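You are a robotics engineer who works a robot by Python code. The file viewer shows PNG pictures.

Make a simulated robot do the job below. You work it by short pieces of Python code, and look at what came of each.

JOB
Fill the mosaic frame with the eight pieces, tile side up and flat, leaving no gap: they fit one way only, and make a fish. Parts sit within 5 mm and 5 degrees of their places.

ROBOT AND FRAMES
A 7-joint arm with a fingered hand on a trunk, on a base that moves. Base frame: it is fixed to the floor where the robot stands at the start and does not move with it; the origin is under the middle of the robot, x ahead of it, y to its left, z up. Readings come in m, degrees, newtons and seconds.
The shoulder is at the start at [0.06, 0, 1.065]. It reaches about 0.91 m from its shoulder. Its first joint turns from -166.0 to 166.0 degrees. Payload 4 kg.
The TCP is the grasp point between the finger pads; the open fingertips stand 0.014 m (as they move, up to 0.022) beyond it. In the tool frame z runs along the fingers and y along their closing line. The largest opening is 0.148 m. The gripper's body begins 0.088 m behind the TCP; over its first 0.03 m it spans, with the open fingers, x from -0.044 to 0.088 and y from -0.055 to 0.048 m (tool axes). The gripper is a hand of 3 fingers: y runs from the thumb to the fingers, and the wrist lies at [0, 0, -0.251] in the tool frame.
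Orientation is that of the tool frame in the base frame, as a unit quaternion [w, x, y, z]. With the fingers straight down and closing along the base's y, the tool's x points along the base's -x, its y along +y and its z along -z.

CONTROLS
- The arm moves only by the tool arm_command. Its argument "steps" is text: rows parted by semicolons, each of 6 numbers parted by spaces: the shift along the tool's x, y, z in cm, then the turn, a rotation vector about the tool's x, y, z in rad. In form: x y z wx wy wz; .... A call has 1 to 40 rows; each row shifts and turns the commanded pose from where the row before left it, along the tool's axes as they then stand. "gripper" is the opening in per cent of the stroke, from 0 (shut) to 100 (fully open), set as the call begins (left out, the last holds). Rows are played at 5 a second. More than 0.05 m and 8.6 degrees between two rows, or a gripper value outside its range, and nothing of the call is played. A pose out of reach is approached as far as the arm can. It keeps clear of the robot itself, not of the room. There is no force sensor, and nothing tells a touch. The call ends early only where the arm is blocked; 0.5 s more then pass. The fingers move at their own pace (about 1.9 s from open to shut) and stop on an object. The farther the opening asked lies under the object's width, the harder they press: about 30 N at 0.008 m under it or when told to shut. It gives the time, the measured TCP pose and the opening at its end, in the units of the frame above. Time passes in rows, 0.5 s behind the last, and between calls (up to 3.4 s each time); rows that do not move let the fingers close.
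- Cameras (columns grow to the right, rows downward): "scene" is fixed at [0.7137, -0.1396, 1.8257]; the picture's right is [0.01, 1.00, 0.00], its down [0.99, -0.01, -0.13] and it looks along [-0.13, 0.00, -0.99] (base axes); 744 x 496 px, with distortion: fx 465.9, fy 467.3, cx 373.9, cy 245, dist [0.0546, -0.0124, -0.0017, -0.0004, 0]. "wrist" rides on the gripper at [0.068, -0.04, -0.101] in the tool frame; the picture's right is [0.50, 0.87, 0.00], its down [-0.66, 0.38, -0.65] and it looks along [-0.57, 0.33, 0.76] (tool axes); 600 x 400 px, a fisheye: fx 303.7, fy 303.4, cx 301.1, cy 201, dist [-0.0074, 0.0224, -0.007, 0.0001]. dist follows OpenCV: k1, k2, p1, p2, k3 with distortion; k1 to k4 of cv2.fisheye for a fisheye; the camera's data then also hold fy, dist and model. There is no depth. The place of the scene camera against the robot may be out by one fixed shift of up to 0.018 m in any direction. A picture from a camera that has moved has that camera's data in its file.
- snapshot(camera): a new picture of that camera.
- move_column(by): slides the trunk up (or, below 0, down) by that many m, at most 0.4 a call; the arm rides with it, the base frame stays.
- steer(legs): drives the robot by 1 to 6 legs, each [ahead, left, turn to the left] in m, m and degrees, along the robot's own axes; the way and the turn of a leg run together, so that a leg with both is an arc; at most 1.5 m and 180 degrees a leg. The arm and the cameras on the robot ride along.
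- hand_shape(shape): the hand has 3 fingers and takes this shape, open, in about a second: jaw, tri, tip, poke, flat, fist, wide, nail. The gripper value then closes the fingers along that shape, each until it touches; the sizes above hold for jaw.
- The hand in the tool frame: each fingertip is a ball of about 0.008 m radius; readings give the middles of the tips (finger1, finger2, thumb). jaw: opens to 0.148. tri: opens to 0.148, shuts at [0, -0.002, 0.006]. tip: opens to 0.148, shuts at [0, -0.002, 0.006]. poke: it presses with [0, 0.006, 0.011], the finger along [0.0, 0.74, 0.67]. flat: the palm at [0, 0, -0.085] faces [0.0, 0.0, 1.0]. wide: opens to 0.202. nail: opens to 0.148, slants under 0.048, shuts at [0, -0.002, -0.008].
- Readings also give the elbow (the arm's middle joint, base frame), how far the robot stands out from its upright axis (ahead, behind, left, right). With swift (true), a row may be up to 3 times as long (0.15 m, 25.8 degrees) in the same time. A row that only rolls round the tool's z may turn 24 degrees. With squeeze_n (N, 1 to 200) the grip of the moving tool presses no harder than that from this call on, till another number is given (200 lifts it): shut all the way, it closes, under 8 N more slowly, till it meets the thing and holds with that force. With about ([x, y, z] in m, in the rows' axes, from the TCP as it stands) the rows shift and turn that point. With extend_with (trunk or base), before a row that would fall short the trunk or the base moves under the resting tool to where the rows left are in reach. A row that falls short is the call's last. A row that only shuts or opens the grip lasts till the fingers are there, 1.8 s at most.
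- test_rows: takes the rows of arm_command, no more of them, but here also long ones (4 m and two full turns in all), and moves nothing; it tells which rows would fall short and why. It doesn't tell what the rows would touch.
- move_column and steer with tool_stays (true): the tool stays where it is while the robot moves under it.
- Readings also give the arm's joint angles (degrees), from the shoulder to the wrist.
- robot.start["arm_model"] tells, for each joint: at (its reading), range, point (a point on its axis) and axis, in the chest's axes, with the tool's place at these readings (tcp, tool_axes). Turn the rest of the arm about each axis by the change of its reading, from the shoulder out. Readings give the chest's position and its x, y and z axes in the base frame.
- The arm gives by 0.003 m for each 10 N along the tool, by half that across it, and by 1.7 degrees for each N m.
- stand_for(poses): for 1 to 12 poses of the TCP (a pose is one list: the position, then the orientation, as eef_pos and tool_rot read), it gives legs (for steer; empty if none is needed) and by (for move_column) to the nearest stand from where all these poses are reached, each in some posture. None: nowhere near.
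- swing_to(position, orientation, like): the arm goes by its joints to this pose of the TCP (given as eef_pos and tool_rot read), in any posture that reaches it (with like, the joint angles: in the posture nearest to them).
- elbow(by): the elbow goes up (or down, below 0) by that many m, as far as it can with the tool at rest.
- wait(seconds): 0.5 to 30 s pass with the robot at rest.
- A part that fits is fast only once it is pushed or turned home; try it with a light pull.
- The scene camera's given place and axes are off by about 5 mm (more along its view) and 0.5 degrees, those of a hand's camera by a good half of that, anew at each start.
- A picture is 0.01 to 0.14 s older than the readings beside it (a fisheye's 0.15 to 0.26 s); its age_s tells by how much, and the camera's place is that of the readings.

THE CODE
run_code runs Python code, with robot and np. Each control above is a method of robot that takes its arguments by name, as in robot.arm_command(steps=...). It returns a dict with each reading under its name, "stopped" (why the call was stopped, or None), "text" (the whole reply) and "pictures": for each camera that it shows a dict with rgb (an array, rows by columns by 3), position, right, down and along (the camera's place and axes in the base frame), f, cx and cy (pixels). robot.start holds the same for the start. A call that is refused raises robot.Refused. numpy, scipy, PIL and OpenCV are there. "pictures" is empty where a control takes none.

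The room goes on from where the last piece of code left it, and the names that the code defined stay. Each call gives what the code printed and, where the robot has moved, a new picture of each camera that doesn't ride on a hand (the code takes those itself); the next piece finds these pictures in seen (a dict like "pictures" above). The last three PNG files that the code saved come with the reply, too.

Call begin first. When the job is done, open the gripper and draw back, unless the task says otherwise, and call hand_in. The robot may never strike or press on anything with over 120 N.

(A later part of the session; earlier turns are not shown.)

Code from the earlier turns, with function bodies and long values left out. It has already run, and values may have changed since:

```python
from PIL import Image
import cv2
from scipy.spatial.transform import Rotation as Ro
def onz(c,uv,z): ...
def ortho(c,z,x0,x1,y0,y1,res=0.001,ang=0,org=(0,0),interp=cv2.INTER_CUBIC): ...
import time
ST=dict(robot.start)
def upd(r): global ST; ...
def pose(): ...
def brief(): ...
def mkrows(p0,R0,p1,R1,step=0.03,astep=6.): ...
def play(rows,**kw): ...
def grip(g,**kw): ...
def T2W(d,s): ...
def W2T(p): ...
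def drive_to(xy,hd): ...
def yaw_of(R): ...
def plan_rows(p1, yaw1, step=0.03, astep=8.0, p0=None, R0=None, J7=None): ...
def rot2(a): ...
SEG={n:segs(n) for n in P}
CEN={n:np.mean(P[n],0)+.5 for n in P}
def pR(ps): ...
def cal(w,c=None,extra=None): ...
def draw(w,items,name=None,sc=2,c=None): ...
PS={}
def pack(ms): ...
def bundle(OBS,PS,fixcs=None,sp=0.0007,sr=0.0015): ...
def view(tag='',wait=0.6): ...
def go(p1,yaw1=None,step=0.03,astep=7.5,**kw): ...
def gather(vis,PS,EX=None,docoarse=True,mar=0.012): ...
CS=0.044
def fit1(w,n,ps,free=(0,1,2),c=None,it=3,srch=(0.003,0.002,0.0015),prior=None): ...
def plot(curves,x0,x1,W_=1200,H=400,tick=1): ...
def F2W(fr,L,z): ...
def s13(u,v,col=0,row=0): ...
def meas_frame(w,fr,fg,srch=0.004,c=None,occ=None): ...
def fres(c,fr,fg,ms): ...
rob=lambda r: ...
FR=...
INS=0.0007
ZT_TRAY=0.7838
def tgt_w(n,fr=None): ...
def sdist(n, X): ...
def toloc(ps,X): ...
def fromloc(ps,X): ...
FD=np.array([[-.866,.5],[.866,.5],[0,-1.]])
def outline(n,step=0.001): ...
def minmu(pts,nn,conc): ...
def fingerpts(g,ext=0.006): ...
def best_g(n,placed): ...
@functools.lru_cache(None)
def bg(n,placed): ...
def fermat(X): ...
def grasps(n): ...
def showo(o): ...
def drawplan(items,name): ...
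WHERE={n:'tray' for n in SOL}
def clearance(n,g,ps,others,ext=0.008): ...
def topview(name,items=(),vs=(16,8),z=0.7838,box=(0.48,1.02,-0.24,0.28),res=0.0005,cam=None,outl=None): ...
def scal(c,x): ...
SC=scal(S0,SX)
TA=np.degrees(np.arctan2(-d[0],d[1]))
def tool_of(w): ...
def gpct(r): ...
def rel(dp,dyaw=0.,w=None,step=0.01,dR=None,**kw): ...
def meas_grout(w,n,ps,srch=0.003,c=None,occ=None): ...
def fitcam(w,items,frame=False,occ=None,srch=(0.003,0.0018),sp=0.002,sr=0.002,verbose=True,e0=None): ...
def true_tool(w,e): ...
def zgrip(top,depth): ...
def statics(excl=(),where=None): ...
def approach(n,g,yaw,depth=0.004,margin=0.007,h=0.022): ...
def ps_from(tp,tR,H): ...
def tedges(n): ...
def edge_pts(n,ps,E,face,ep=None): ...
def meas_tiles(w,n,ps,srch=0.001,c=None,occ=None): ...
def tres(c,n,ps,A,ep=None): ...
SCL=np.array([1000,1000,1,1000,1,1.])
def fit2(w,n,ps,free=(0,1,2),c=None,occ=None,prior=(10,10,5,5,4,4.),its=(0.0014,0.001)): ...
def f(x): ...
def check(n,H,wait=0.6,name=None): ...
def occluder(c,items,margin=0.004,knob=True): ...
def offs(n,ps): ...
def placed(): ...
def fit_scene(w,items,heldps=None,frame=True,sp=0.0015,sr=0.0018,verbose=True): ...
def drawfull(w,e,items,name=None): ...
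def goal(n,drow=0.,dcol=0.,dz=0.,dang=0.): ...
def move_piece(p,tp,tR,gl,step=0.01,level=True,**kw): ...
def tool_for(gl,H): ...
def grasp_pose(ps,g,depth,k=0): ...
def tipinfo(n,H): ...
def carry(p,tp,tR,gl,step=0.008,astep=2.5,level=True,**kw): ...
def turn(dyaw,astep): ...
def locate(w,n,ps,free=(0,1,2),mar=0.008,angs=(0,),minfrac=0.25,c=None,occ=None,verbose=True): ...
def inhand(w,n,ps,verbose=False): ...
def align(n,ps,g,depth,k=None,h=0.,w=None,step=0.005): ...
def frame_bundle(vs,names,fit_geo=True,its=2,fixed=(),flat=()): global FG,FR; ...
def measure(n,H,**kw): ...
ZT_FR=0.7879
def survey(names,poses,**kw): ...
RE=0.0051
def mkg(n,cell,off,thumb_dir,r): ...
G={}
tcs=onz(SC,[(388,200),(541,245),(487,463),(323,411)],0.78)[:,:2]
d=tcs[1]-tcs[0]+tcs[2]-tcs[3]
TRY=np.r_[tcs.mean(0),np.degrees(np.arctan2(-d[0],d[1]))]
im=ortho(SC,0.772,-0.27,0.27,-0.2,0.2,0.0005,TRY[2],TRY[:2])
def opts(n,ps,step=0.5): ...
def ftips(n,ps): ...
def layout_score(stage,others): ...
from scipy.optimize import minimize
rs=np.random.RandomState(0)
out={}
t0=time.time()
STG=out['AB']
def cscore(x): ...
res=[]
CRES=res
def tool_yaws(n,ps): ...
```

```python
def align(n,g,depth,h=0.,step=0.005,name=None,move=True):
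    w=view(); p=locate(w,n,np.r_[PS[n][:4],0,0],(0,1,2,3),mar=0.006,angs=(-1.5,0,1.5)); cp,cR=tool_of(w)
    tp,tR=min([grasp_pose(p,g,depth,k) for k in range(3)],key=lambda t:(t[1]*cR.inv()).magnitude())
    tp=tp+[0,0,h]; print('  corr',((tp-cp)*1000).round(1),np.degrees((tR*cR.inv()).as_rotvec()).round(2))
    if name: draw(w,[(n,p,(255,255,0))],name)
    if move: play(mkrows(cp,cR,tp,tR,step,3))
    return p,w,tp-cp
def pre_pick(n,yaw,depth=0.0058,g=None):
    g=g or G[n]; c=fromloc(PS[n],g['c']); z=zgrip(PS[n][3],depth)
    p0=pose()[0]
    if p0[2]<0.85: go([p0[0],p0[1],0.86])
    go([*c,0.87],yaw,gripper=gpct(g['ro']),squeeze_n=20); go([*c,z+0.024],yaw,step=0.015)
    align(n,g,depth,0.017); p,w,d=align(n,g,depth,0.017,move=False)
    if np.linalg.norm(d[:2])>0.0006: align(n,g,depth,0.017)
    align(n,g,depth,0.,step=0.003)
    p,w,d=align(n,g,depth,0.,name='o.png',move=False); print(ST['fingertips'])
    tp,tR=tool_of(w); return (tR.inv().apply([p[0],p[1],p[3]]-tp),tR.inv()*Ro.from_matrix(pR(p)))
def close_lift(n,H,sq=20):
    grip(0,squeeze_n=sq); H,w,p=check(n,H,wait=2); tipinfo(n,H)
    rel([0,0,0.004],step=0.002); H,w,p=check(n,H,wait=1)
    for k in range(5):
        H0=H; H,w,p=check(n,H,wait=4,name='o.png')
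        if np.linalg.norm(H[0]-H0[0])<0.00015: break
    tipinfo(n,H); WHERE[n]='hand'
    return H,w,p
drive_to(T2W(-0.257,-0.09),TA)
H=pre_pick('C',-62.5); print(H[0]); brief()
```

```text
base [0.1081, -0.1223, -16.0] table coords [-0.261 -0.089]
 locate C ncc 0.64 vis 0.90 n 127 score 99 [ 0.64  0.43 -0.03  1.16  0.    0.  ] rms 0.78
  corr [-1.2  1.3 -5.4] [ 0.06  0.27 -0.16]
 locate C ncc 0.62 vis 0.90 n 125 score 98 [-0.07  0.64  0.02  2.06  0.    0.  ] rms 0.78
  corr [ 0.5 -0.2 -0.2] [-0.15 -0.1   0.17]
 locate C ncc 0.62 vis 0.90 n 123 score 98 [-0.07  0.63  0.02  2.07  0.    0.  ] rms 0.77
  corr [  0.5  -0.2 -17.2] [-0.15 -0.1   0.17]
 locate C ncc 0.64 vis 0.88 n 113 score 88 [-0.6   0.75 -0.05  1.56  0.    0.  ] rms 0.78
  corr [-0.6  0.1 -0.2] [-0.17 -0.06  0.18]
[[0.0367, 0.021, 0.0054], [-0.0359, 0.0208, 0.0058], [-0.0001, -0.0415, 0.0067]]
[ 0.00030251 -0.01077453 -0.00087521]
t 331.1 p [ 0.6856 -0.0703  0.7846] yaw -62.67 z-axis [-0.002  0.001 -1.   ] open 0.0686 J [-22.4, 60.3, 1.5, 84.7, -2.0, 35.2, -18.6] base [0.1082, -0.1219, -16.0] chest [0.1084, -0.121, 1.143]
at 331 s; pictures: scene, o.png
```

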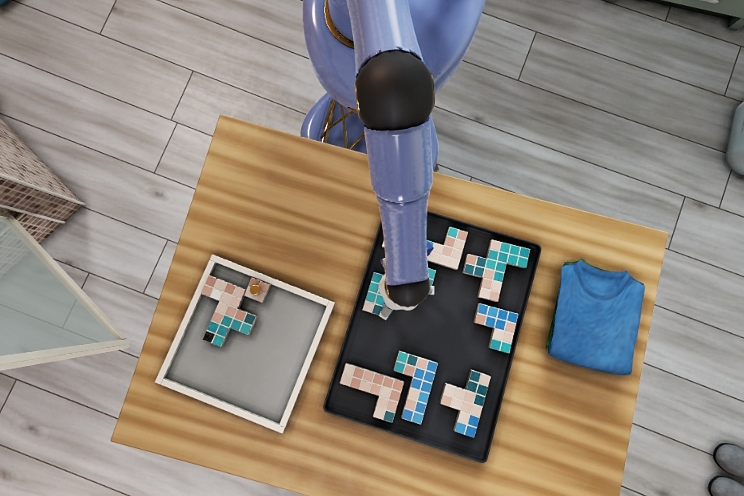

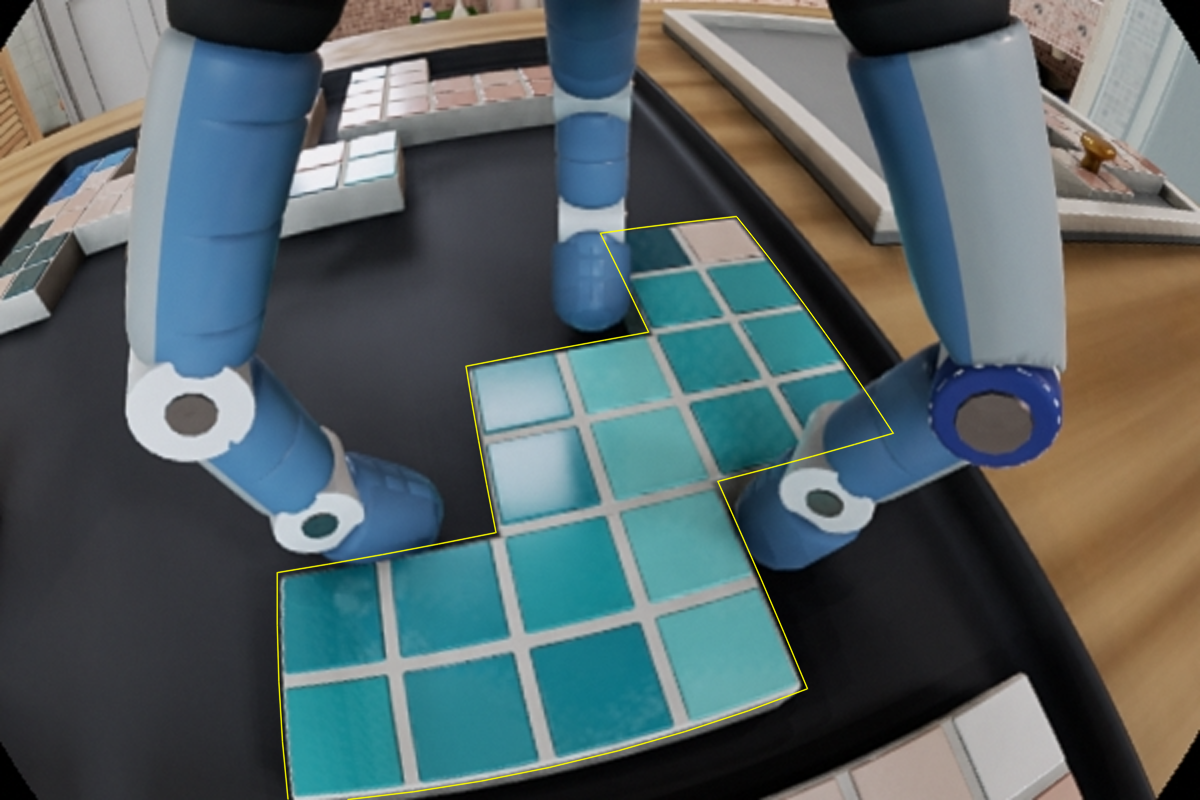

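```python
H,w,p=close_lift('C',H)
```

```text
t 335.0 in hand [  0.2 -10.3  -1.7] slip [-0.07  0.48 -0.8 ] [0.05 0.16 0.44] tilt [0.1  0.17] z 0.7848 open 0.052
  tips: cells [[1.31, 2.12], [2.11, 1.32], [0.9, 0.89]] under top [7.1 6.6 6.6] from face [6.  5.5 5.1] r [29.9 28.8 35.5]
 t 336.7 in hand [  0.2 -10.3  -1.7] slip [ 0.   -0.01 -0.  ] [ 0.01  0.   -0.  ] tilt [0.17 0.24] z 0.7888 open 0.052
 t 340.7 in hand [  0.2 -10.4  -1.6] slip [-0.02 -0.1   0.04] [ 0.03 -0.06  0.01] tilt [0.19 0.17] z 0.7888 open 0.0521
  tips: cells [[1.31, 2.12], [2.11, 1.32], [0.9, 0.89]] under top [7.1 6.6 6.6] from face [6.1 5.6 5. ] r [29.9 28.8 35.5]
at 341 s; pictures: scene, o.png
```

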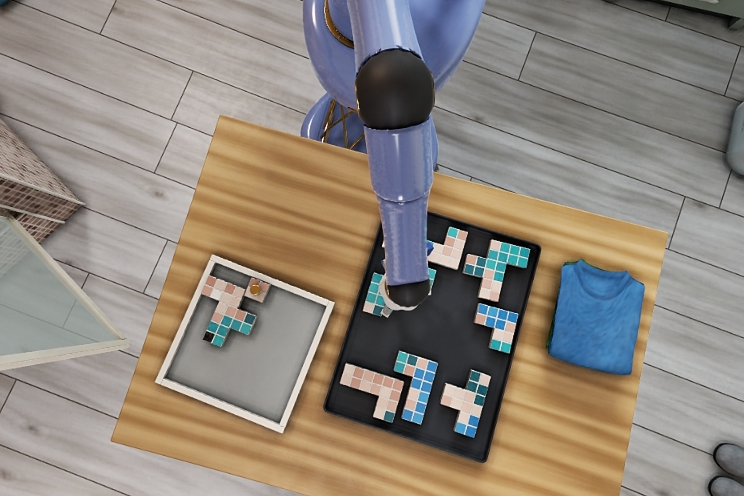

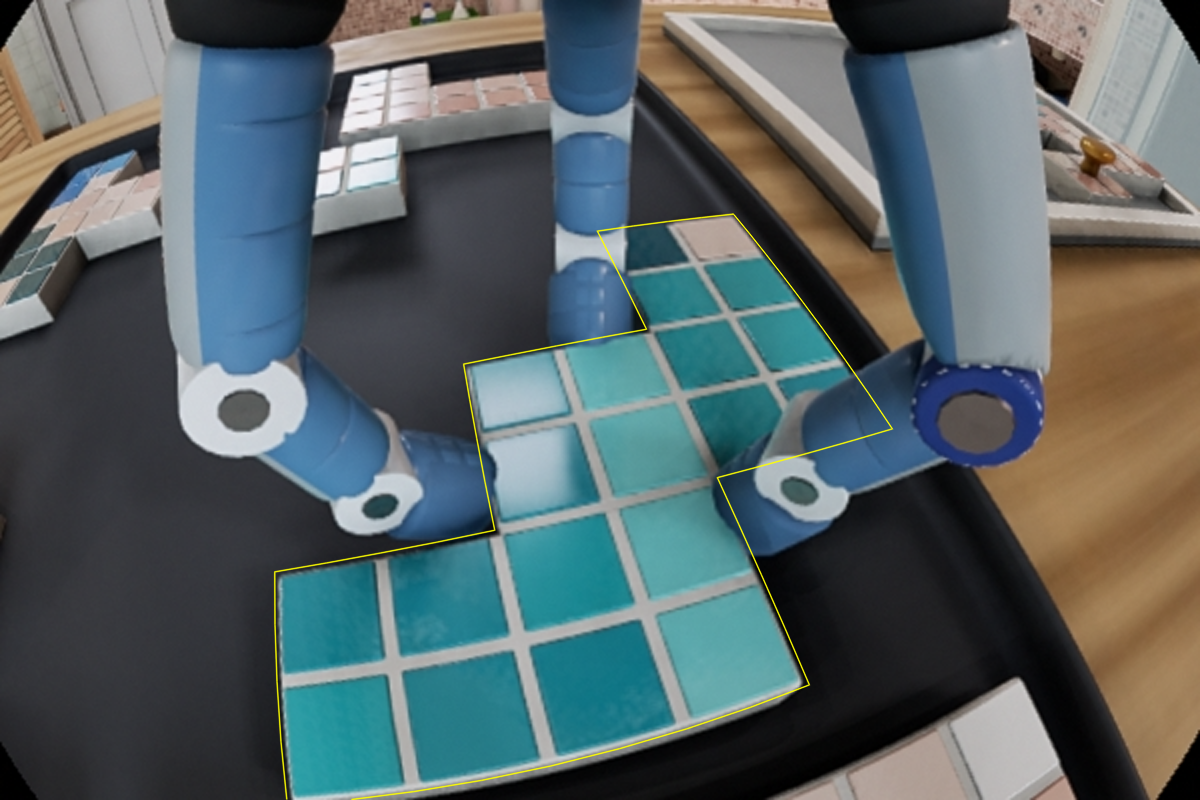

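```python
def transport(n,H,gl,ztop,step=0.009,astep=3.,via=None):
    p0,R0=pose()
    if p0[2]<ztop-0.002: rel([0,0,ztop+H[0][2]-p0[2]],step=0.005)
    tp,tR=tool_for(np.r_[gl[:3],ztop,0,0],H)
    rows=plan_rows(tp,yaw_of(tR),step,astep)
    print(' rows',len(rows),'turn',round(-np.degrees(sum(r[5] for r in rows)),1))
    for i in range(0,len(rows),30):
        r=play(rows[i:i+30])
        if ST['opening']<0.03: raise RuntimeError('lost the piece')
        if 'short' in r['text']: print(r['text']); break
    brief()
def set_down(n,H,gl,items,frame,ro,steps=(0.018,0.006),ztol=0.0003):
    H,w,p,tp,tR=measure(n,H,items=items,frame=frame)
    for dz in steps+(ztol,):
        g2=gl.copy(); g2[3]+=dz; carry(p,tp,tR,g2,step=0.004,level=(dz==steps[0])); H0=H
        H,w,p,tp,tR=measure(n,H,items=items,frame=frame,name='o.png'); print('   to goal',((p-gl)*SCL).round(1)[[0,1,3,4,5]])
        if dz>ztol and (abs(p[3]-g2[3])>0.002 or np.degrees((H0[1].inv()*H[1]).magnitude())>1.2): raise RuntimeError('contact?')
    return H,w,p,tp,tR
def release(n,p,ro,where,z):
    grip(gpct(ro)); w=view(); rel([0,0,0.012],step=0.004); rel([0,0,0.03],step=0.01)
    WHERE[n]=where; PS[n]=np.r_[p[:3],z,0,0]
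glC=np.r_[cscore(CRES[0][1])[1][:3],ZT_FR,0,0]
transport('C',H,glC,0.818)
H,w,p,tp,tR=measure('C',H,name='o.png')
```

```text
rows 57 turn -170.5
t 354.3 p [ 0.7782 -0.333   0.8176] yaw 126.77 z-axis [-0.002  0.001 -1.   ] open 0.0521 J [-8.4, 80.7, -32.3, 38.2, 34.9, 67.2, 114.3] base [0.1082, -0.1219, -16.0] chest [0.1087, -0.1214, 1.143]
 scene {'D': 68} frame 20 e [-0.4 -0.9  0.4 -3.7  1.  -0.6] rms 0.71 sd [0.19 0.19 0.14]
 t 354.9 C off [-22.51  79.    14.19  30.99   0.02   0.15] slip [-0.1 -0.3  0.2] [ 0.  -0.  -0.2]
at 355 s; pictures: scene, o.png
```

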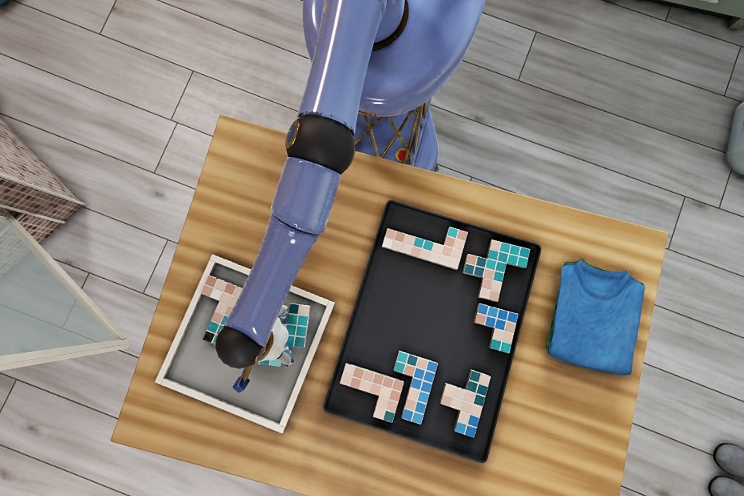

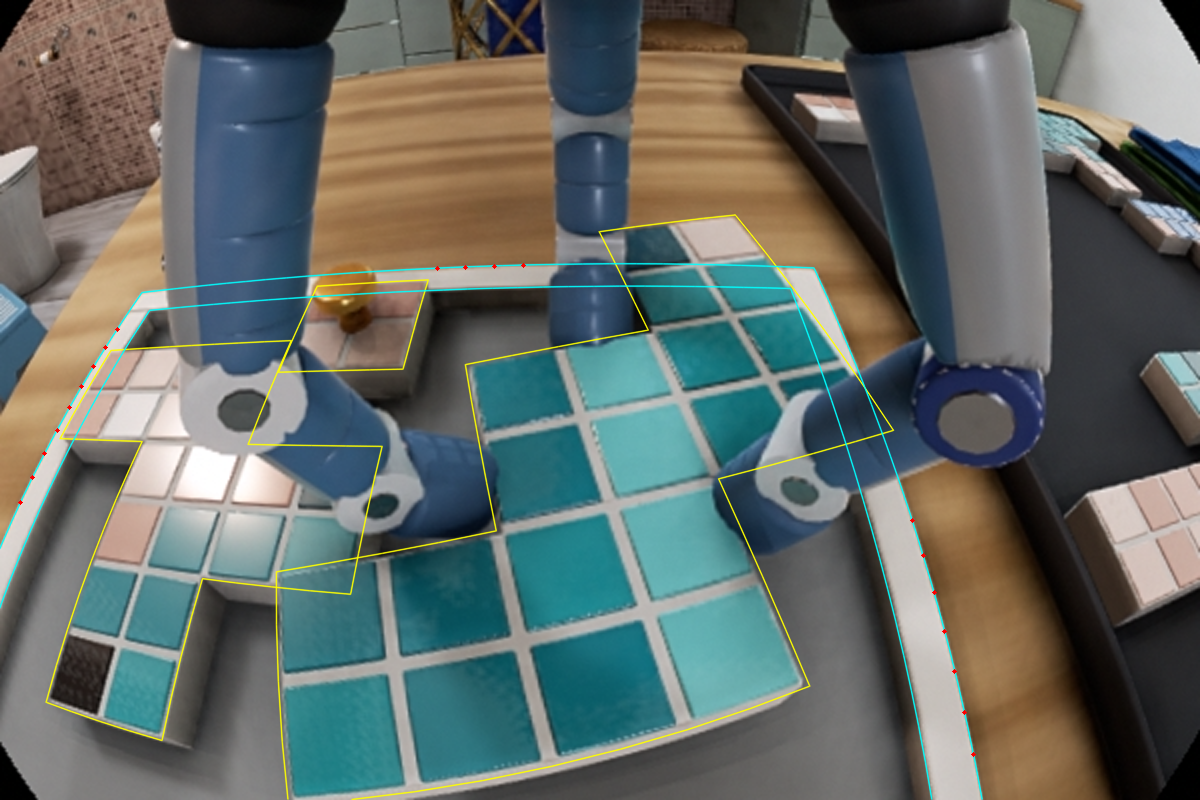

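```python
H,w,p,tp,tR=set_down('C',H,glC,placed(),True,0.0425)
release('C',p,0.0425,'frame',ZT_FR)
w=view(); e=fit_scene(w,{n:PS[n] for n in 'D#'},{'C':PS['C']}); PS['C']=locate(w,'C',PS['C'],c=cal(w,extra=e)); print(offs('C',PS['C']))
go([0.70,-0.25,0.88],-180); drive_to(T2W(-0.262,0.12),TA)
print(tool_yaws('A',PS['A']),STG['A'][2]-PS['A'][2],tool_yaws('B',PS['B']),STG['B'][2]-PS['B'][2]); brief()
```

```text
scene {'D': 66} frame 19 e [-0.3 -0.8  0.3 -3.2  1.2 -0.8] rms 0.73 sd [0.19 0.19 0.14]
 t 355.5 C off [-22.53  78.99  14.23  31.08  -0.01   0.15] slip [ 0.  0. -0.] [ 0. -0.  0.]
 scene {'D': 70} frame 16 e [-1.1  0.5 -1.1 -2.   0.4 -0.7] rms 0.79 sd [0.19 0.17 0.13]
 t 357.3 C off [-23.53  77.47  14.2   17.66  -0.16   0.35] slip [ 0.  -0.  -0.1] [ 0.3 -0.1  0. ]
   to goal [-0.3  0.1 17.7 -0.2  0.4]
 scene {'D': 70} frame 16 e [-0.6 -0.   0.1 -2.3 -0.  -1.1] rms 0.85 sd [0.2  0.15 0.12]
 t 358.7 C off [-22.68  77.92  14.24   6.58  -0.14   0.38] slip [ 0.  -0.  -0.1] [ 0.1 -0.   0. ]
   to goal [ 0.7  0.2  6.6 -0.1  0.4]
 scene {'D': 56} frame 14 e [-0.7 -1.   0.9 -3.  -2.1 -2.9] rms 0.83 sd [0.2  0.16 0.13]
 t 360.0 C off [-23.24  76.63  14.24   0.31  -0.13   0.3 ] slip [-0.  0. -0.] [-0.   0.1  0. ]
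   to goal [-0.3 -0.8  0.3 -0.1  0.3]
 scene {'D': 58, '#': 4} frame 25 e [-0.7  0.3 -0.4 -2.4  0.8 -2.1] rms 0.83 sd [0.18 0.2  0.15]
 locate C ncc 0.88 vis 0.92 n 130 score 106 [ 0.09  0.11 -0.02  0.    0.    0.  ] rms 0.72
[-23.2   76.77  14.22   0.     0.     0.  ]
base [0.1647, 0.0804, -15.9] table coords [-0.261  0.122]
[np.float64(-108.21574416211672), np.float64(11.78425583788328), np.float64(131.78425583788328)] 75.22643632130699 [np.float64(165.3453548860203), np.float64(-74.65464511397971), np.float64(45.34535488602023)] 43.33775181561462
t 368.7 p [ 0.7567 -0.0484  0.8808] yaw -179.77 z-axis [ 0.004 -0.004 -1.   ] open 0.07 J [-19.9, 53.9, -24.5, 82.1, 25.9, 49.3, 61.1] base [0.1647, 0.0804, -15.9] chest [0.1627, 0.0799, 1.1447]
at 369 s; pictures: scene, o.png
```

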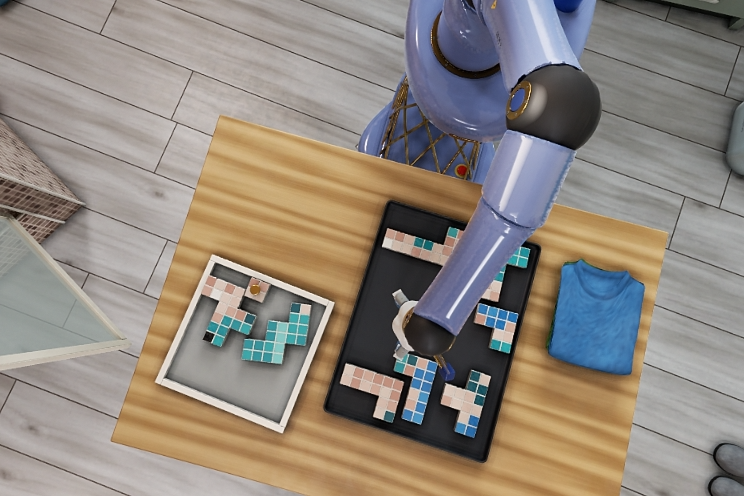

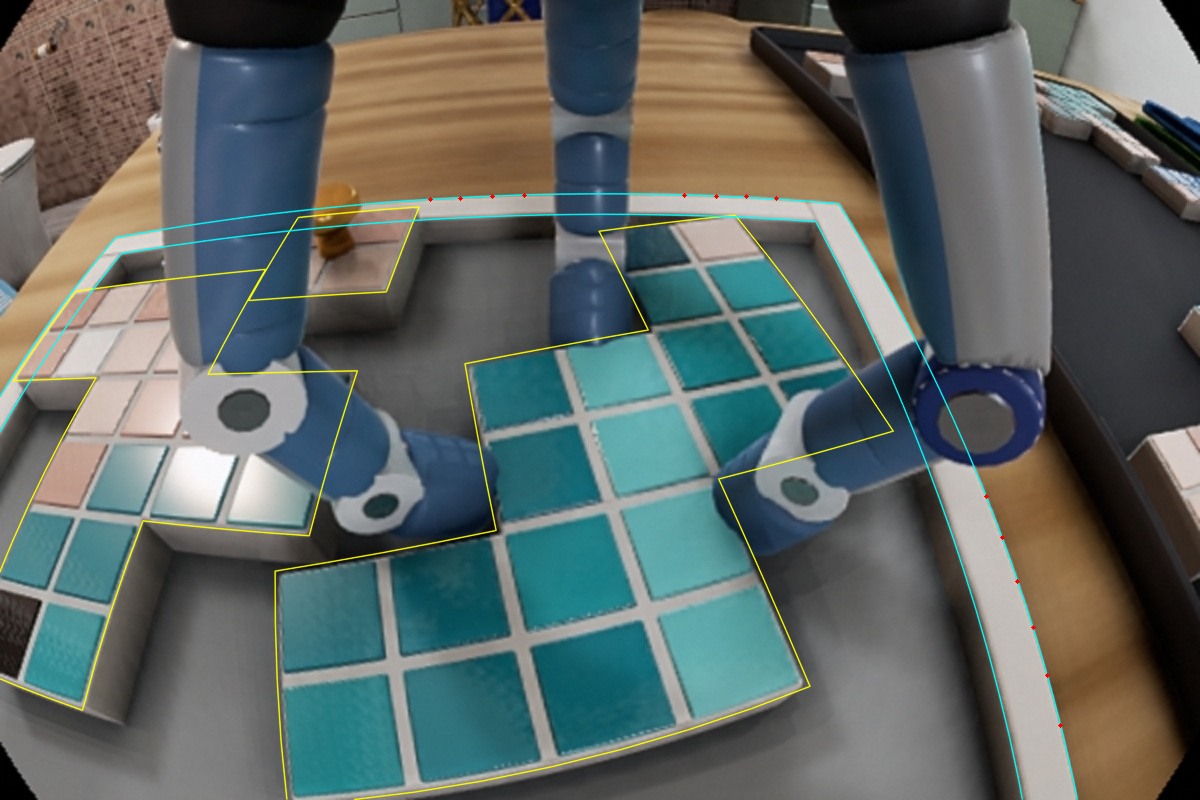

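```python
H=pre_pick('A',-108.2); print(H[0])
assert abs(H[0][2]+0.0011)<0.0008
H,w,p=close_lift('A',H)
```

```text
locate A ncc 0.76 vis 0.90 n 94 score 57 [0.28 0.27 0.67 0.7  0.   0.  ] rms 0.91
  corr [ 2.2  0.3 -4.4] [-0.18  0.02  0.69]
 locate A ncc 0.75 vis 0.90 n 90 score 51 [1.26 0.34 0.62 0.84 0.   0.  ] rms 0.96
  corr [-0.7  0.2 -0. ] [-0.33  0.11  0.12]
 locate A ncc 0.75 vis 0.90 n 92 score 51 [1.17 0.37 0.63 0.87 0.   0.  ] rms 0.92
  corr [-0.7  0.3  0. ] [-0.33  0.11  0.13]
 locate A ncc 0.73 vis 0.89 n 97 score 55 [ 1.25 -0.25  0.75  0.29  0.    0.  ] rms 0.93
  corr [  0.2   0.3 -16.7] [ 0.29  0.01 -0.34]
 locate A ncc 0.75 vis 0.86 n 83 score 45 [ 0.5  -0.38  0.68  0.57  0.    0.  ] rms 0.97
  corr [0.  0.3 0.4] [0.27 0.07 0.16]
[[0.0379, 0.022, 0.0059], [-0.0375, 0.0228, 0.0062], [0.0006, -0.0449, 0.0062]]
[ 0.00023271 -0.01784127 -0.0015514 ]
 t 381.8 in hand [  1.2 -21.9  -1.9] slip [ 0.95 -4.09 -0.39] [ 0.47 -0.39  0.08] tilt [ 0.37 -0.14] z 0.7848 open 0.0507
  tips: cells [[2.1, 2.66], [2.09, 1.92], [0.91, 2.26]] under top [4.8 5.2 7.3] from face [5.3 4.7 4.6] r [22.  20.1 39. ]
 t 383.5 in hand [  1.4 -22.7  -1.6] slip [ 0.26 -0.8   0.37] [-0.65 -0.51  0.9 ] tilt [-0.05 -0.79] z 0.7887 open 0.0505
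 t 387.5 in hand [  1.4 -22.7  -1.5] slip [-0.06  0.03  0.04] [ 0.33  0.05 -0.09] tilt [ 0.28 -0.83] z 0.7886 open 0.0501
  tips: cells [[2.1, 2.66], [2.1, 1.91], [0.9, 2.26]] under top [5.3 5.1 7.3] from face [5.2 5.2 5. ] r [21.9 20.1 40.1]
at 388 s; pictures: scene, o.png
```

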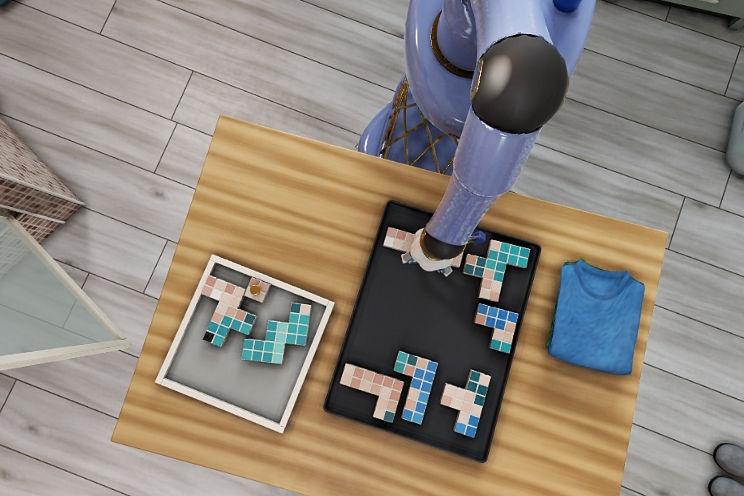

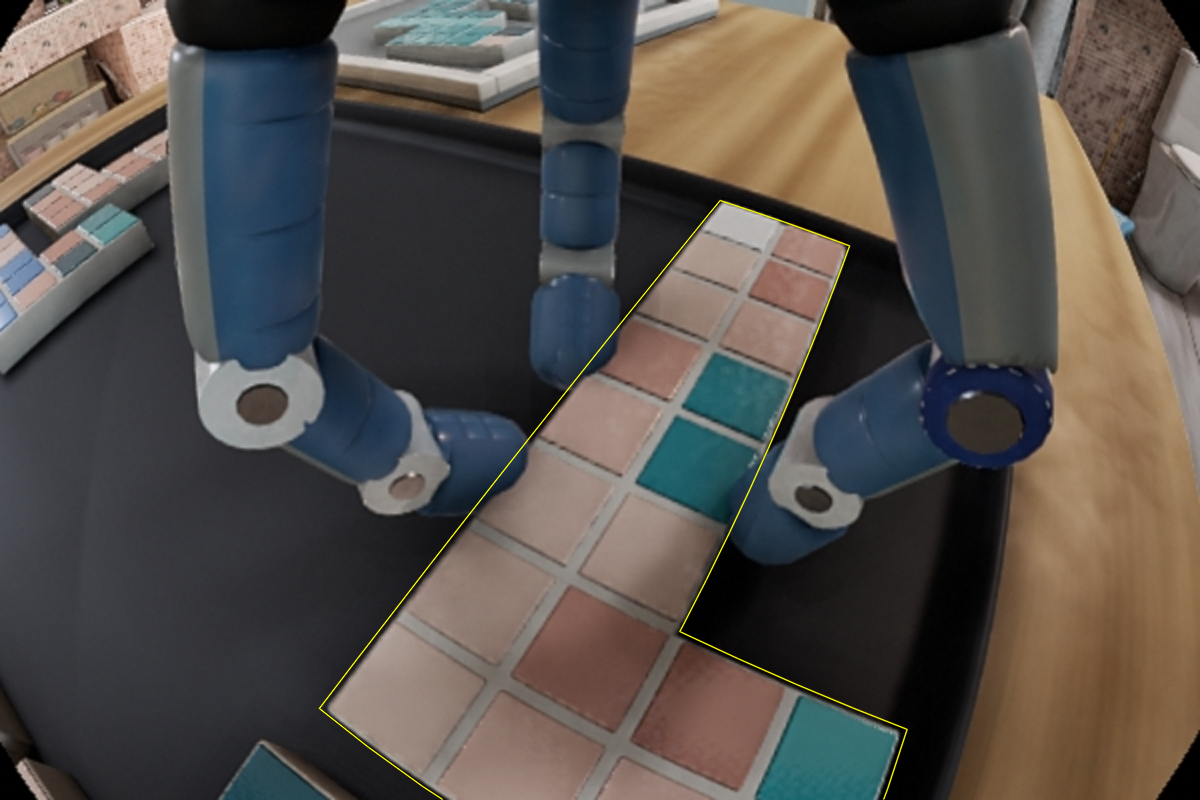

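```python
def path_clear(n,way,others,rim=True):
    out=[]
    for a,b in zip(way[:-1],way[1:]):
        m=1
        for s in np.linspace(0,1,15):
            ps=a+(b-a)*s; X=opts(n,ps); T=toloc(TRY,X)
            m=min([m]+[sdist(k,toloc(others[k],X))[0].min() for k in others]+([(0.232-np.abs(T[:,0])).min(),(0.172-np.abs(T[:,1])).min()] if rim else []))
        out.append(round(m,4))
    return out
def trayp(x,y,a,z): return np.r_[fromloc(TRY,[x,y]),a+TRY[2],z,0,0]
print(toloc(TRY,p[:2]),p[2]-TRY[2],toloc(TRY,STG['A'][:2]),STG['A'][2]-TRY[2])
z=p[3]; way=[np.r_[p[:4],0,0],trayp(-0.06,-0.06,0,z),trayp(-0.03,-0.06,40,z),np.r_[STG['A'][:3],z,0,0]]
print(path_clear('A',way,{k:PS[k] for k in 'BEFGH'}))
for gl in way[1:]:
    carry(p,*tool_of(w),gl,step=0.008,astep=3,level=False); H,w,p=check('A',H,name='o.png'); tipinfo('A',H)
```

```text
[-0.16765363 -0.0587953 ] 0.4699209872979395 [-0.00503093 -0.10616507] 74.10907891827839
[np.float64(0.0065), np.float64(0.01), np.float64(0.0193)]
 t 391.3 in hand [  1.4 -22.6  -1.5] slip [0.04 0.08 0.07] [-0.13  0.2  -0.  ] tilt [ 0.14 -0.42] z 0.7892 open 0.0504
  tips: cells [[2.1, 2.66], [2.1, 1.9], [0.9, 2.26]] under top [5.  5.  7.3] from face [5.2 5.2 5.1] r [21.9 20.1 40.1]
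 t 395.1 in hand [  1.4 -22.6  -1.4] slip [-0.03  0.02  0.1 ] [-0.12  0.18 -0.04] tilt [-0.05 -0.69] z 0.7881 open 0.0504
  tips: cells [[2.1, 2.66], [2.1, 1.91], [0.9, 2.26]] under top [4.8 4.8 7.3] from face [5.2 5.2 5.1] r [21.9 20.1 40.1]
 t 398.5 in hand [  1.4 -22.6  -1.3] slip [ 0.04 -0.02  0.05] [ 0.12 -0.32  0.11] tilt [ 0.14 -0.75] z 0.7884 open 0.0504
  tips: cells [[2.1, 2.66], [2.1, 1.9], [0.9, 2.26]] under top [5.  4.9 7.1] from face [5.2 5.1 5.1] r [21.9 20.1 40.1]
at 399 s; pictures: scene, o.png
```

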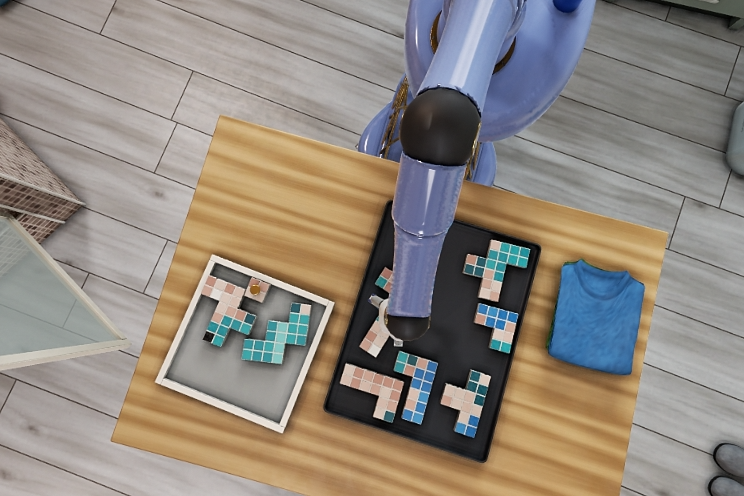

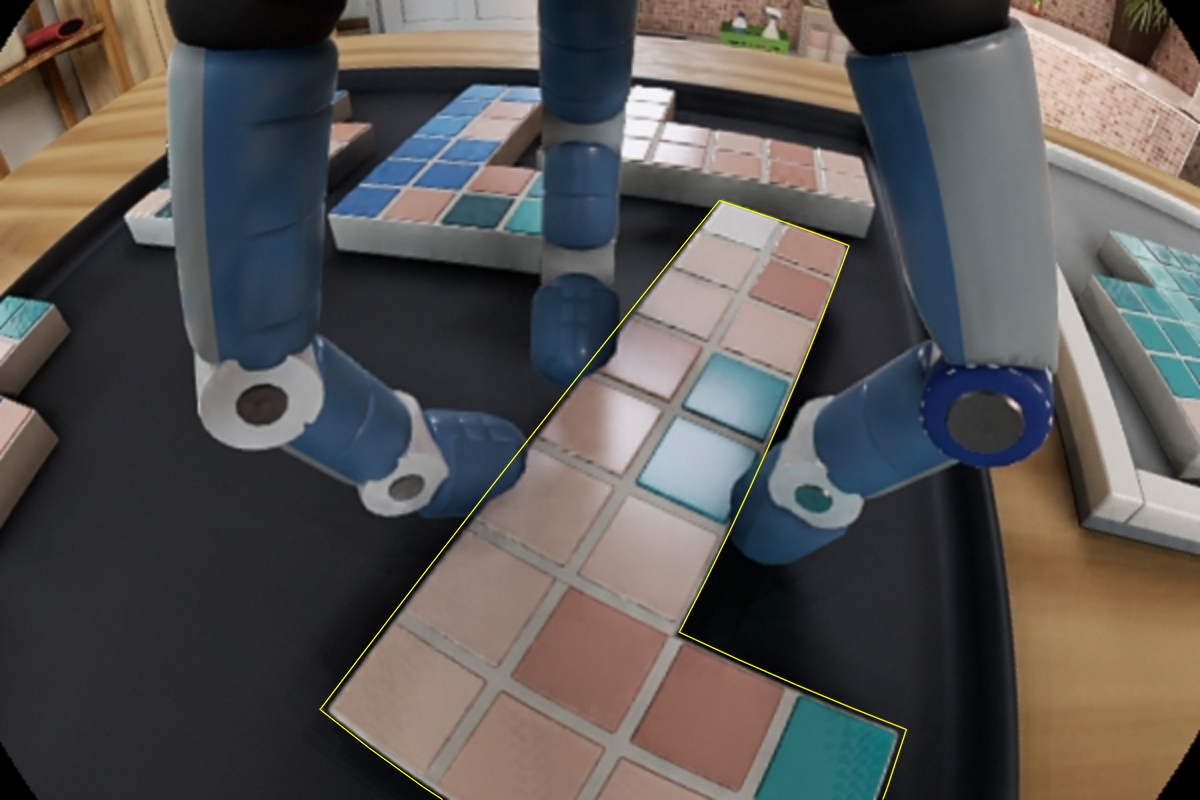

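```python
rel([0,0,-0.002]); H,w,p=check('A',H)
for sq in (10,5,3):
    upd(robot.arm_command(steps='0 0 0 0 0 0',squeeze_n=sq)); H,w,p=check('A',H,wait=2); tipinfo('A',H)
grip(gpct(0.046)); H,w,p=check('A',H,name='o.png'); tipinfo('A',H)
```

```text
t 399.6 in hand [  1.4 -22.6  -1.3] slip [-0.02 -0.01  0.02] [-0.07  0.07 -0.01] tilt [ 0.06 -0.81] z 0.7870 open 0.0504
 t 402.3 in hand [  0.9 -20.3  -0.9] slip [-0.5   2.37  0.42] [-0.12  0.13 -1.61] tilt [-0.14 -0.78] z 0.7866 open 0.0503
  tips: cells [[2.12, 2.75], [2.11, 1.93], [0.89, 2.28]] under top [4.  4.  6.2] from face [6.2 5.4 5.7] r [26.1 21.6 38.4]
 t 404.9 in hand [  0.9 -20.4  -0.7] slip [ 0.01 -0.19  0.21] [-0.1   0.57 -0.08] tilt [-0.66 -0.55] z 0.7864 open 0.0518
  tips: cells [[2.11, 2.82], [2.13, 1.88], [0.87, 2.29]] under top [4.7 4.8 6.4] from face [5.7 6.3 6.6] r [28.1 23.9 39.6]
 t 407.5 in hand [  0.9 -19.8   0. ] slip [-0.04  0.65  0.69] [0.54 1.26 0.15] tilt [-1.36  0.59] z 0.7857 open 0.0509
  tips: cells [[2.12, 2.82], [2.15, 1.83], [0.89, 2.27]] under top [4.7 3.2 7.4] from face [6.  7.2 5.6] r [28.6 26.6 38.1]
 t 409.6 in hand [  0.9 -19.9   0.8] slip [ 0.01 -0.12  0.75] [ 0.44 -0.65 -0.18] tilt [-0.63  0.6 ] z 0.7847 open 0.0761
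  tips: cells [[2.26, 3.19], [2.3, 1.37], [0.7, 2.26]] under top [4.9 4.3 5.9] from face [12.4 13.9 13.7] r [45.9 46.8 46.2]
at 410 s; pictures: scene, o.png
```

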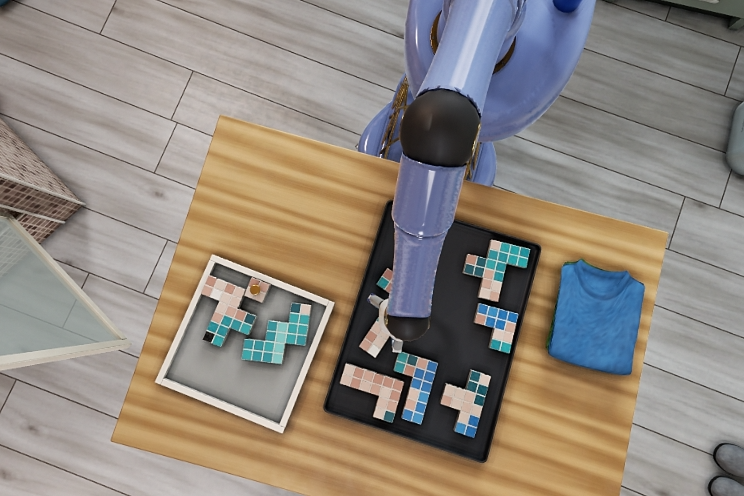

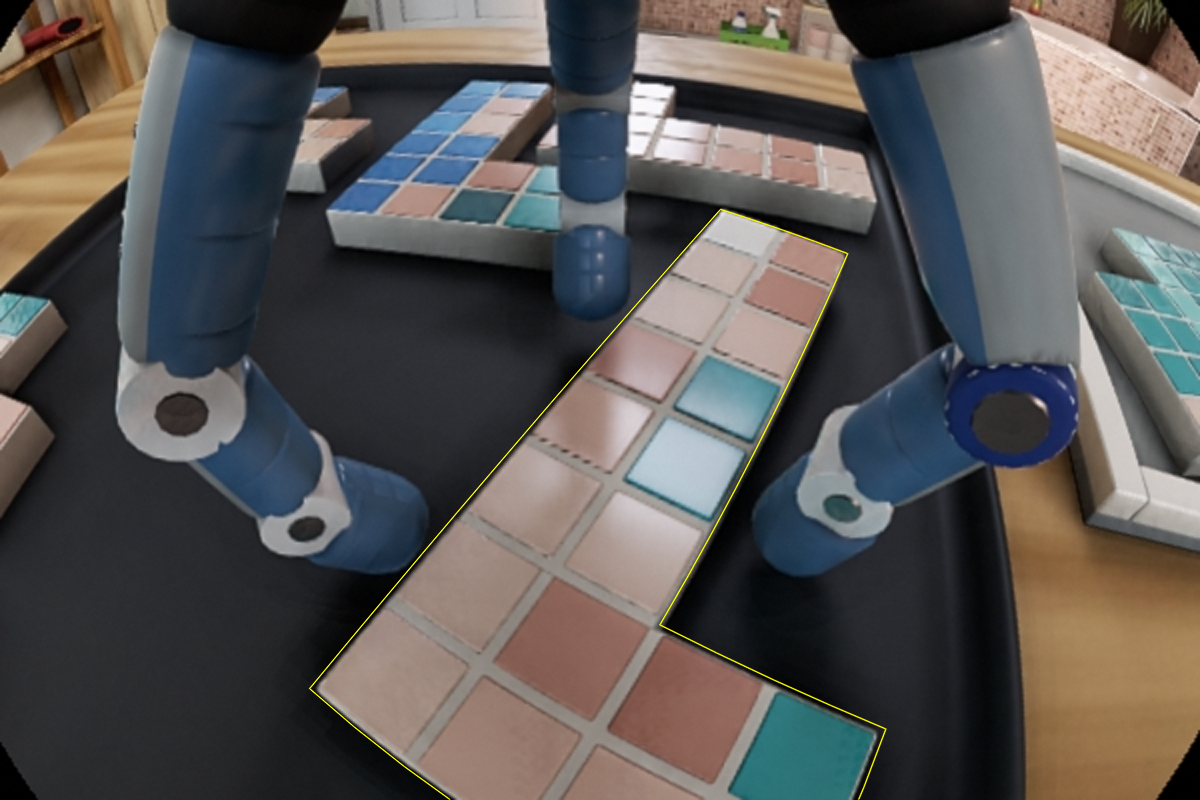

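```python
rel([0,0,0.012],step=0.004); rel([0,0,0.03],step=0.01); WHERE['A']='tray'; PS['A']=np.r_[p[:3],ZT_TRAY,0,0]
H=pre_pick('B',-74.7); print(H[0])
assert abs(H[0][2]+0.0011)<0.0009
H,w,p=close_lift('B',H)
print(toloc(TRY,p[:2]),p[2]-TRY[2],toloc(TRY,STG['B'][:2]),STG['B'][2]-TRY[2])
```

```text
locate B ncc 0.81 vis 0.94 n 113 score 87 [ 0.05  0.24 -0.    2.31  0.    0.  ] rms 0.81
  corr [-0.1  0.8 -5.9] [-0.17  0.17  0.13]
 locate B ncc 0.78 vis 0.94 n 111 score 88 [-0.93 -0.32 -0.06  0.4   0.    0.  ] rms 0.70
  corr [-0.6 -0.2  0.1] [-0.16 -0.14 -0.23]
 locate B ncc 0.78 vis 0.94 n 109 score 87 [-0.94 -0.32 -0.05  0.42  0.    0.  ] rms 0.68
  corr [-0.6 -0.2  0.1] [-0.16 -0.14 -0.23]
 locate B ncc 0.79 vis 0.94 n 111 score 87 [ 0.4   1.15 -0.02  0.62  0.    0.  ] rms 0.72
  corr [  0.3   0.2 -17.4] [ 0.21 -0.15 -0.25]
 locate B ncc 0.77 vis 0.91 n 108 score 85 [0.37 0.52 0.04 0.4  0.   0.  ] rms 0.67
  corr [-0.4  0.3  0.4] [-0.05  0.09  0.08]
[[0.0383, 0.0222, 0.0052], [-0.0382, 0.022, 0.0058], [0.0001, -0.0447, 0.0069]]
[ 0.01348837 -0.0028673  -0.00147665]
 t 425.5 in hand [14.5 -1.8 -2.2] slip [ 1.04  1.09 -0.72] [0.13 0.   0.07] tilt [ 0.13 -0.03] z 0.7845 open 0.0513
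  tips: cells [[1.51, 2.12], [2.09, 0.87], [0.9, 0.9]] under top [7.6 6.5 6.9] from face [5.9 4.5 4.9] r [38.9 30.3 30. ]
 t 427.2 in hand [15.1 -2.  -2.1] slip [ 0.58 -0.19  0.06] [-0.43 -0.03  1.41] tilt [-0.41  0.02] z 0.7886 open 0.0516
 t 431.2 in hand [14.6 -1.5 -2.1] slip [-0.49  0.45  0.04] [ 0.1   0.42 -1.07] tilt [-0.21  0.4 ] z 0.7885 open 0.051
 t 435.2 in hand [14.4 -1.5 -2.2] slip [-0.2   0.03 -0.11] [ 0.43  0.28 -0.12] tilt [0.29 0.56] z 0.7886 open 0.051
 t 439.2 in hand [14.8 -1.7 -2.2] slip [ 0.39 -0.22  0.01] [-0.01 -0.06  0.83] tilt [0.26 0.5 ] z 0.7886 open 0.0511
 t 443.2 in hand [14.6 -1.6 -2.1] slip [-0.21  0.06  0.05] [-0.05  0.03 -0.57] tilt [0.22 0.54] z 0.7886 open 0.051
 t 447.2 in hand [14.7 -1.6 -2.2] slip [ 0.1   0.05 -0.03] [ 0.04 -0.04  0.28] tilt [0.26 0.49] z 0.7886 open 0.0511
  tips: cells [[1.5, 2.12], [2.11, 0.89], [0.91, 0.91]] under top [7.1 6.6 7.4] from face [5.9 5.5 4.8] r [39.3 30.7 29.5]
[-0.16280249  0.09465024] 3.171126602748558 [-0.02623444  0.02007557] 45.78149346072303
at 447 s; pictures: scene, o.png
```

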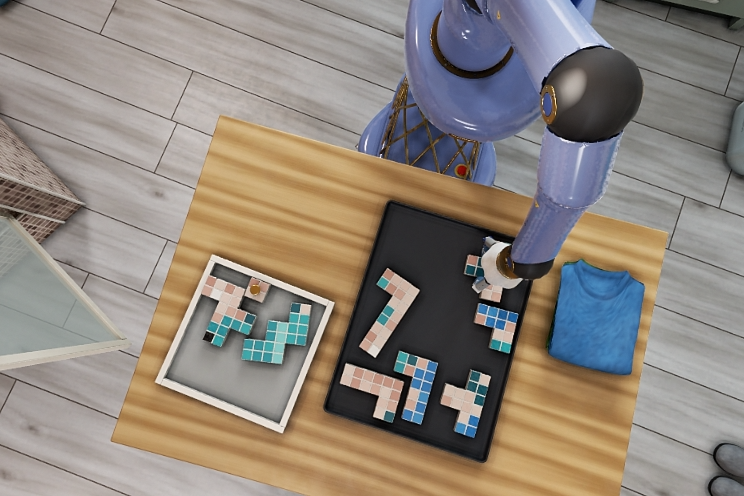

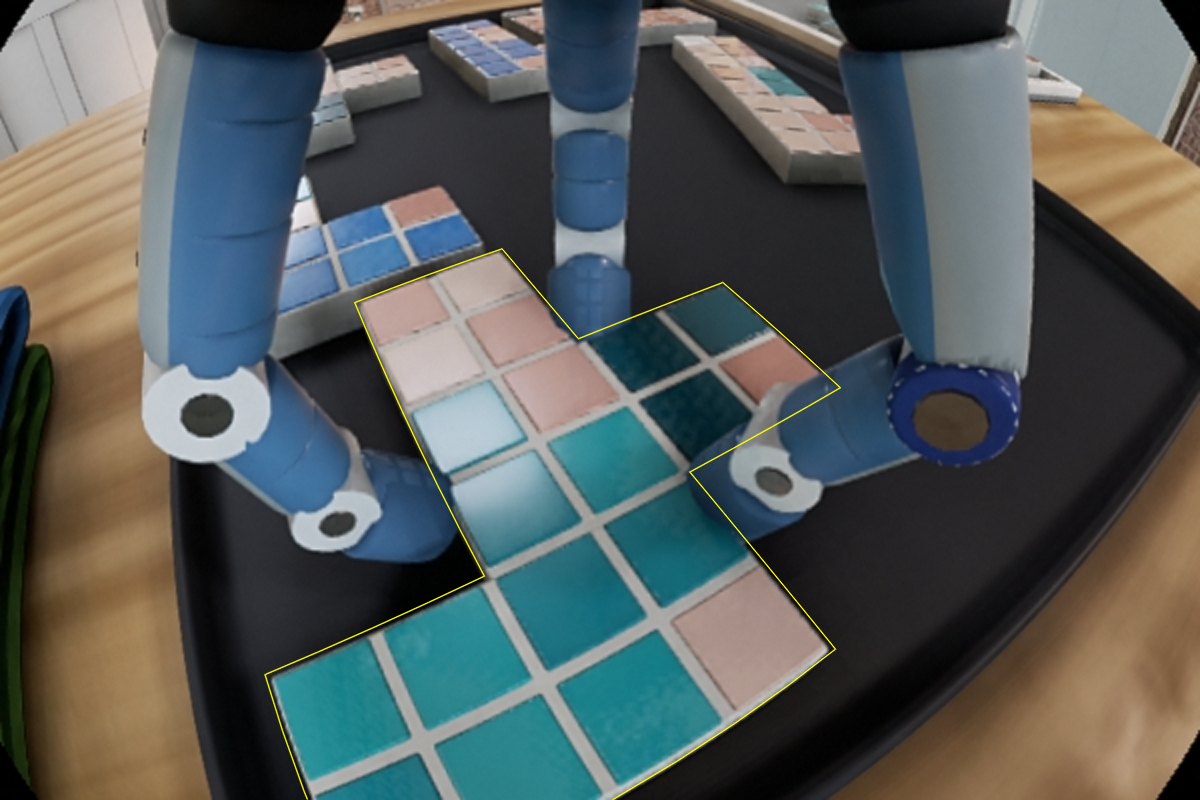

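```python
op=ST['opening']; grip((op-0.0055)/0.148*100,squeeze_n=200)
for k in range(4): H,w,p=check('B',H,wait=2)
tipinfo('B',H)
z=p[3]; way=[np.r_[p[:4],0,0],trayp(-0.15,0.02,10,z),trayp(-0.08,0.012,40,z),np.r_[STG['B'][:3],z,0,0]]
pc=path_clear('B',way,{k:PS[k] for k in 'AEFGH'}); print(pc)
if min(pc)>0.005:
    for gl in way[1:]:
        carry(p,*tool_of(w),gl,step=0.008,astep=3,level=False); H,w,p=check('B',H,name='o.png')
```

```text
t 449.9 in hand [14.6 -1.7 -2.2] slip [-0.11 -0.1   0.01] [ 0.02 -0.15 -0.33] tilt [0.24 0.35] z 0.7886 open 0.0513
 t 451.9 in hand [14.7 -1.7 -2.3] slip [ 0.11 -0.01 -0.09] [-0.11  0.09  0.27] tilt [0.15 0.46] z 0.7887 open 0.0512
 t 453.9 in hand [14.7 -1.8 -2.2] slip [-0.02 -0.06  0.06] [ 0.12 -0.18 -0.06] tilt [0.23 0.25] z 0.7886 open 0.0512
 t 455.9 in hand [14.7 -1.7 -2.3] slip [-0.01  0.07 -0.07] [-0.08  0.2   0.01] tilt [0.19 0.46] z 0.7887 open 0.0514
  tips: cells [[1.49, 2.11], [2.1, 0.87], [0.91, 0.91]] under top [7.3 7.5 7. ] from face [5.3 5.2 4.5] r [38.6 30.8 29.3]
[np.float64(0.0074), np.float64(0.0025), np.float64(0.0017)]
at 456 s; pictures: scene
```

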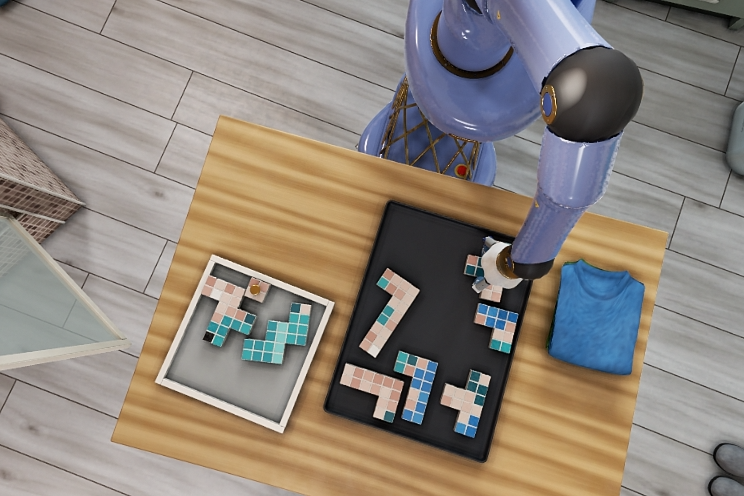

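```python
glB=np.r_[STG['B'][:3],ZT_TRAY,0,0]
print(layout_score({'A':PS['A'],'B':glB},{n:PS[n] for n in 'EFGH'}))
transport('B',H,glB,0.809)
tray=lambda: {n:PS[n] for n in PS if WHERE.get(n)=='tray'}
H,w,p,tp,tR=set_down('B',H,glB,tray(),False,0.045,steps=(0.017,0.006))
release('B',p,0.045,'tray',ZT_TRAY)
```

```text
0.019912143949676685
 rows 18 turn 42.8
t 461.3 p [0.7605 0.0257 0.8074] yaw -32.27 z-axis [ 0.  0. -1.] open 0.0509 J [-2.9, 60.3, 14.4, 81.3, -19.4, 40.8, -48.7] base [0.1646, 0.08, -15.9] chest [0.1632, 0.0795, 1.1434]
 scene {'A': 78, 'E': 54, 'G': 39, 'H': 11} frame 0 e [-0.3 -2.1  1.5 -0.8 -0.8  1. ] rms 0.83 sd [0.15 0.1  0.05]
 t 461.9 B off [-191.04  317.93 -129.83   19.3     0.05    0.28] slip [-0.1  0.   0.3] [ 0.1 -0.4 -0. ]
 scene {'A': 76, 'E': 54, 'G': 36, 'H': 12} frame 0 e [-0.8 -0.4  2.5 -0.3  0.9  0.9] rms 0.82 sd [0.15 0.09 0.05]
 t 463.4 B off [-192.11  320.07 -129.43   13.02    0.08    0.31] slip [-0.  -0.1 -0.1] [ 0.1  0.  -0.1]
   to goal [ 0.1  0.  17.1  0.1  0.3]
 scene {'A': 80, 'E': 50, 'G': 36, 'H': 9} frame 0 e [ 0.  -0.1  0.3 -0.8 -1.3  0.3] rms 0.89 sd [0.14 0.09 0.04]
 t 465.1 B off [-192.57  319.9  -129.45    2.18    0.11    0.36] slip [ 0.  -0.  -0.1] [-0.  0. -0.]
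   to goal [-0.4  0.   6.3  0.1  0.4]
 scene {'A': 58, 'E': 50, 'F': 1, 'G': 36, 'H': 8} frame 0 e [-0.5 -2.1  0.9 -2.4 -0.8  2.6] rms 1.00 sd [0.14 0.09 0.05]
 t 466.6 B off [-191.95  320.27 -129.82   -3.89    0.09   -0.  ] slip [-0.  0.  0.] [ 0. -0.  0.]
   to goal [ 0.3  0.1  0.2  0.1 -0. ]
at 471 s; pictures: scene, o.png
```

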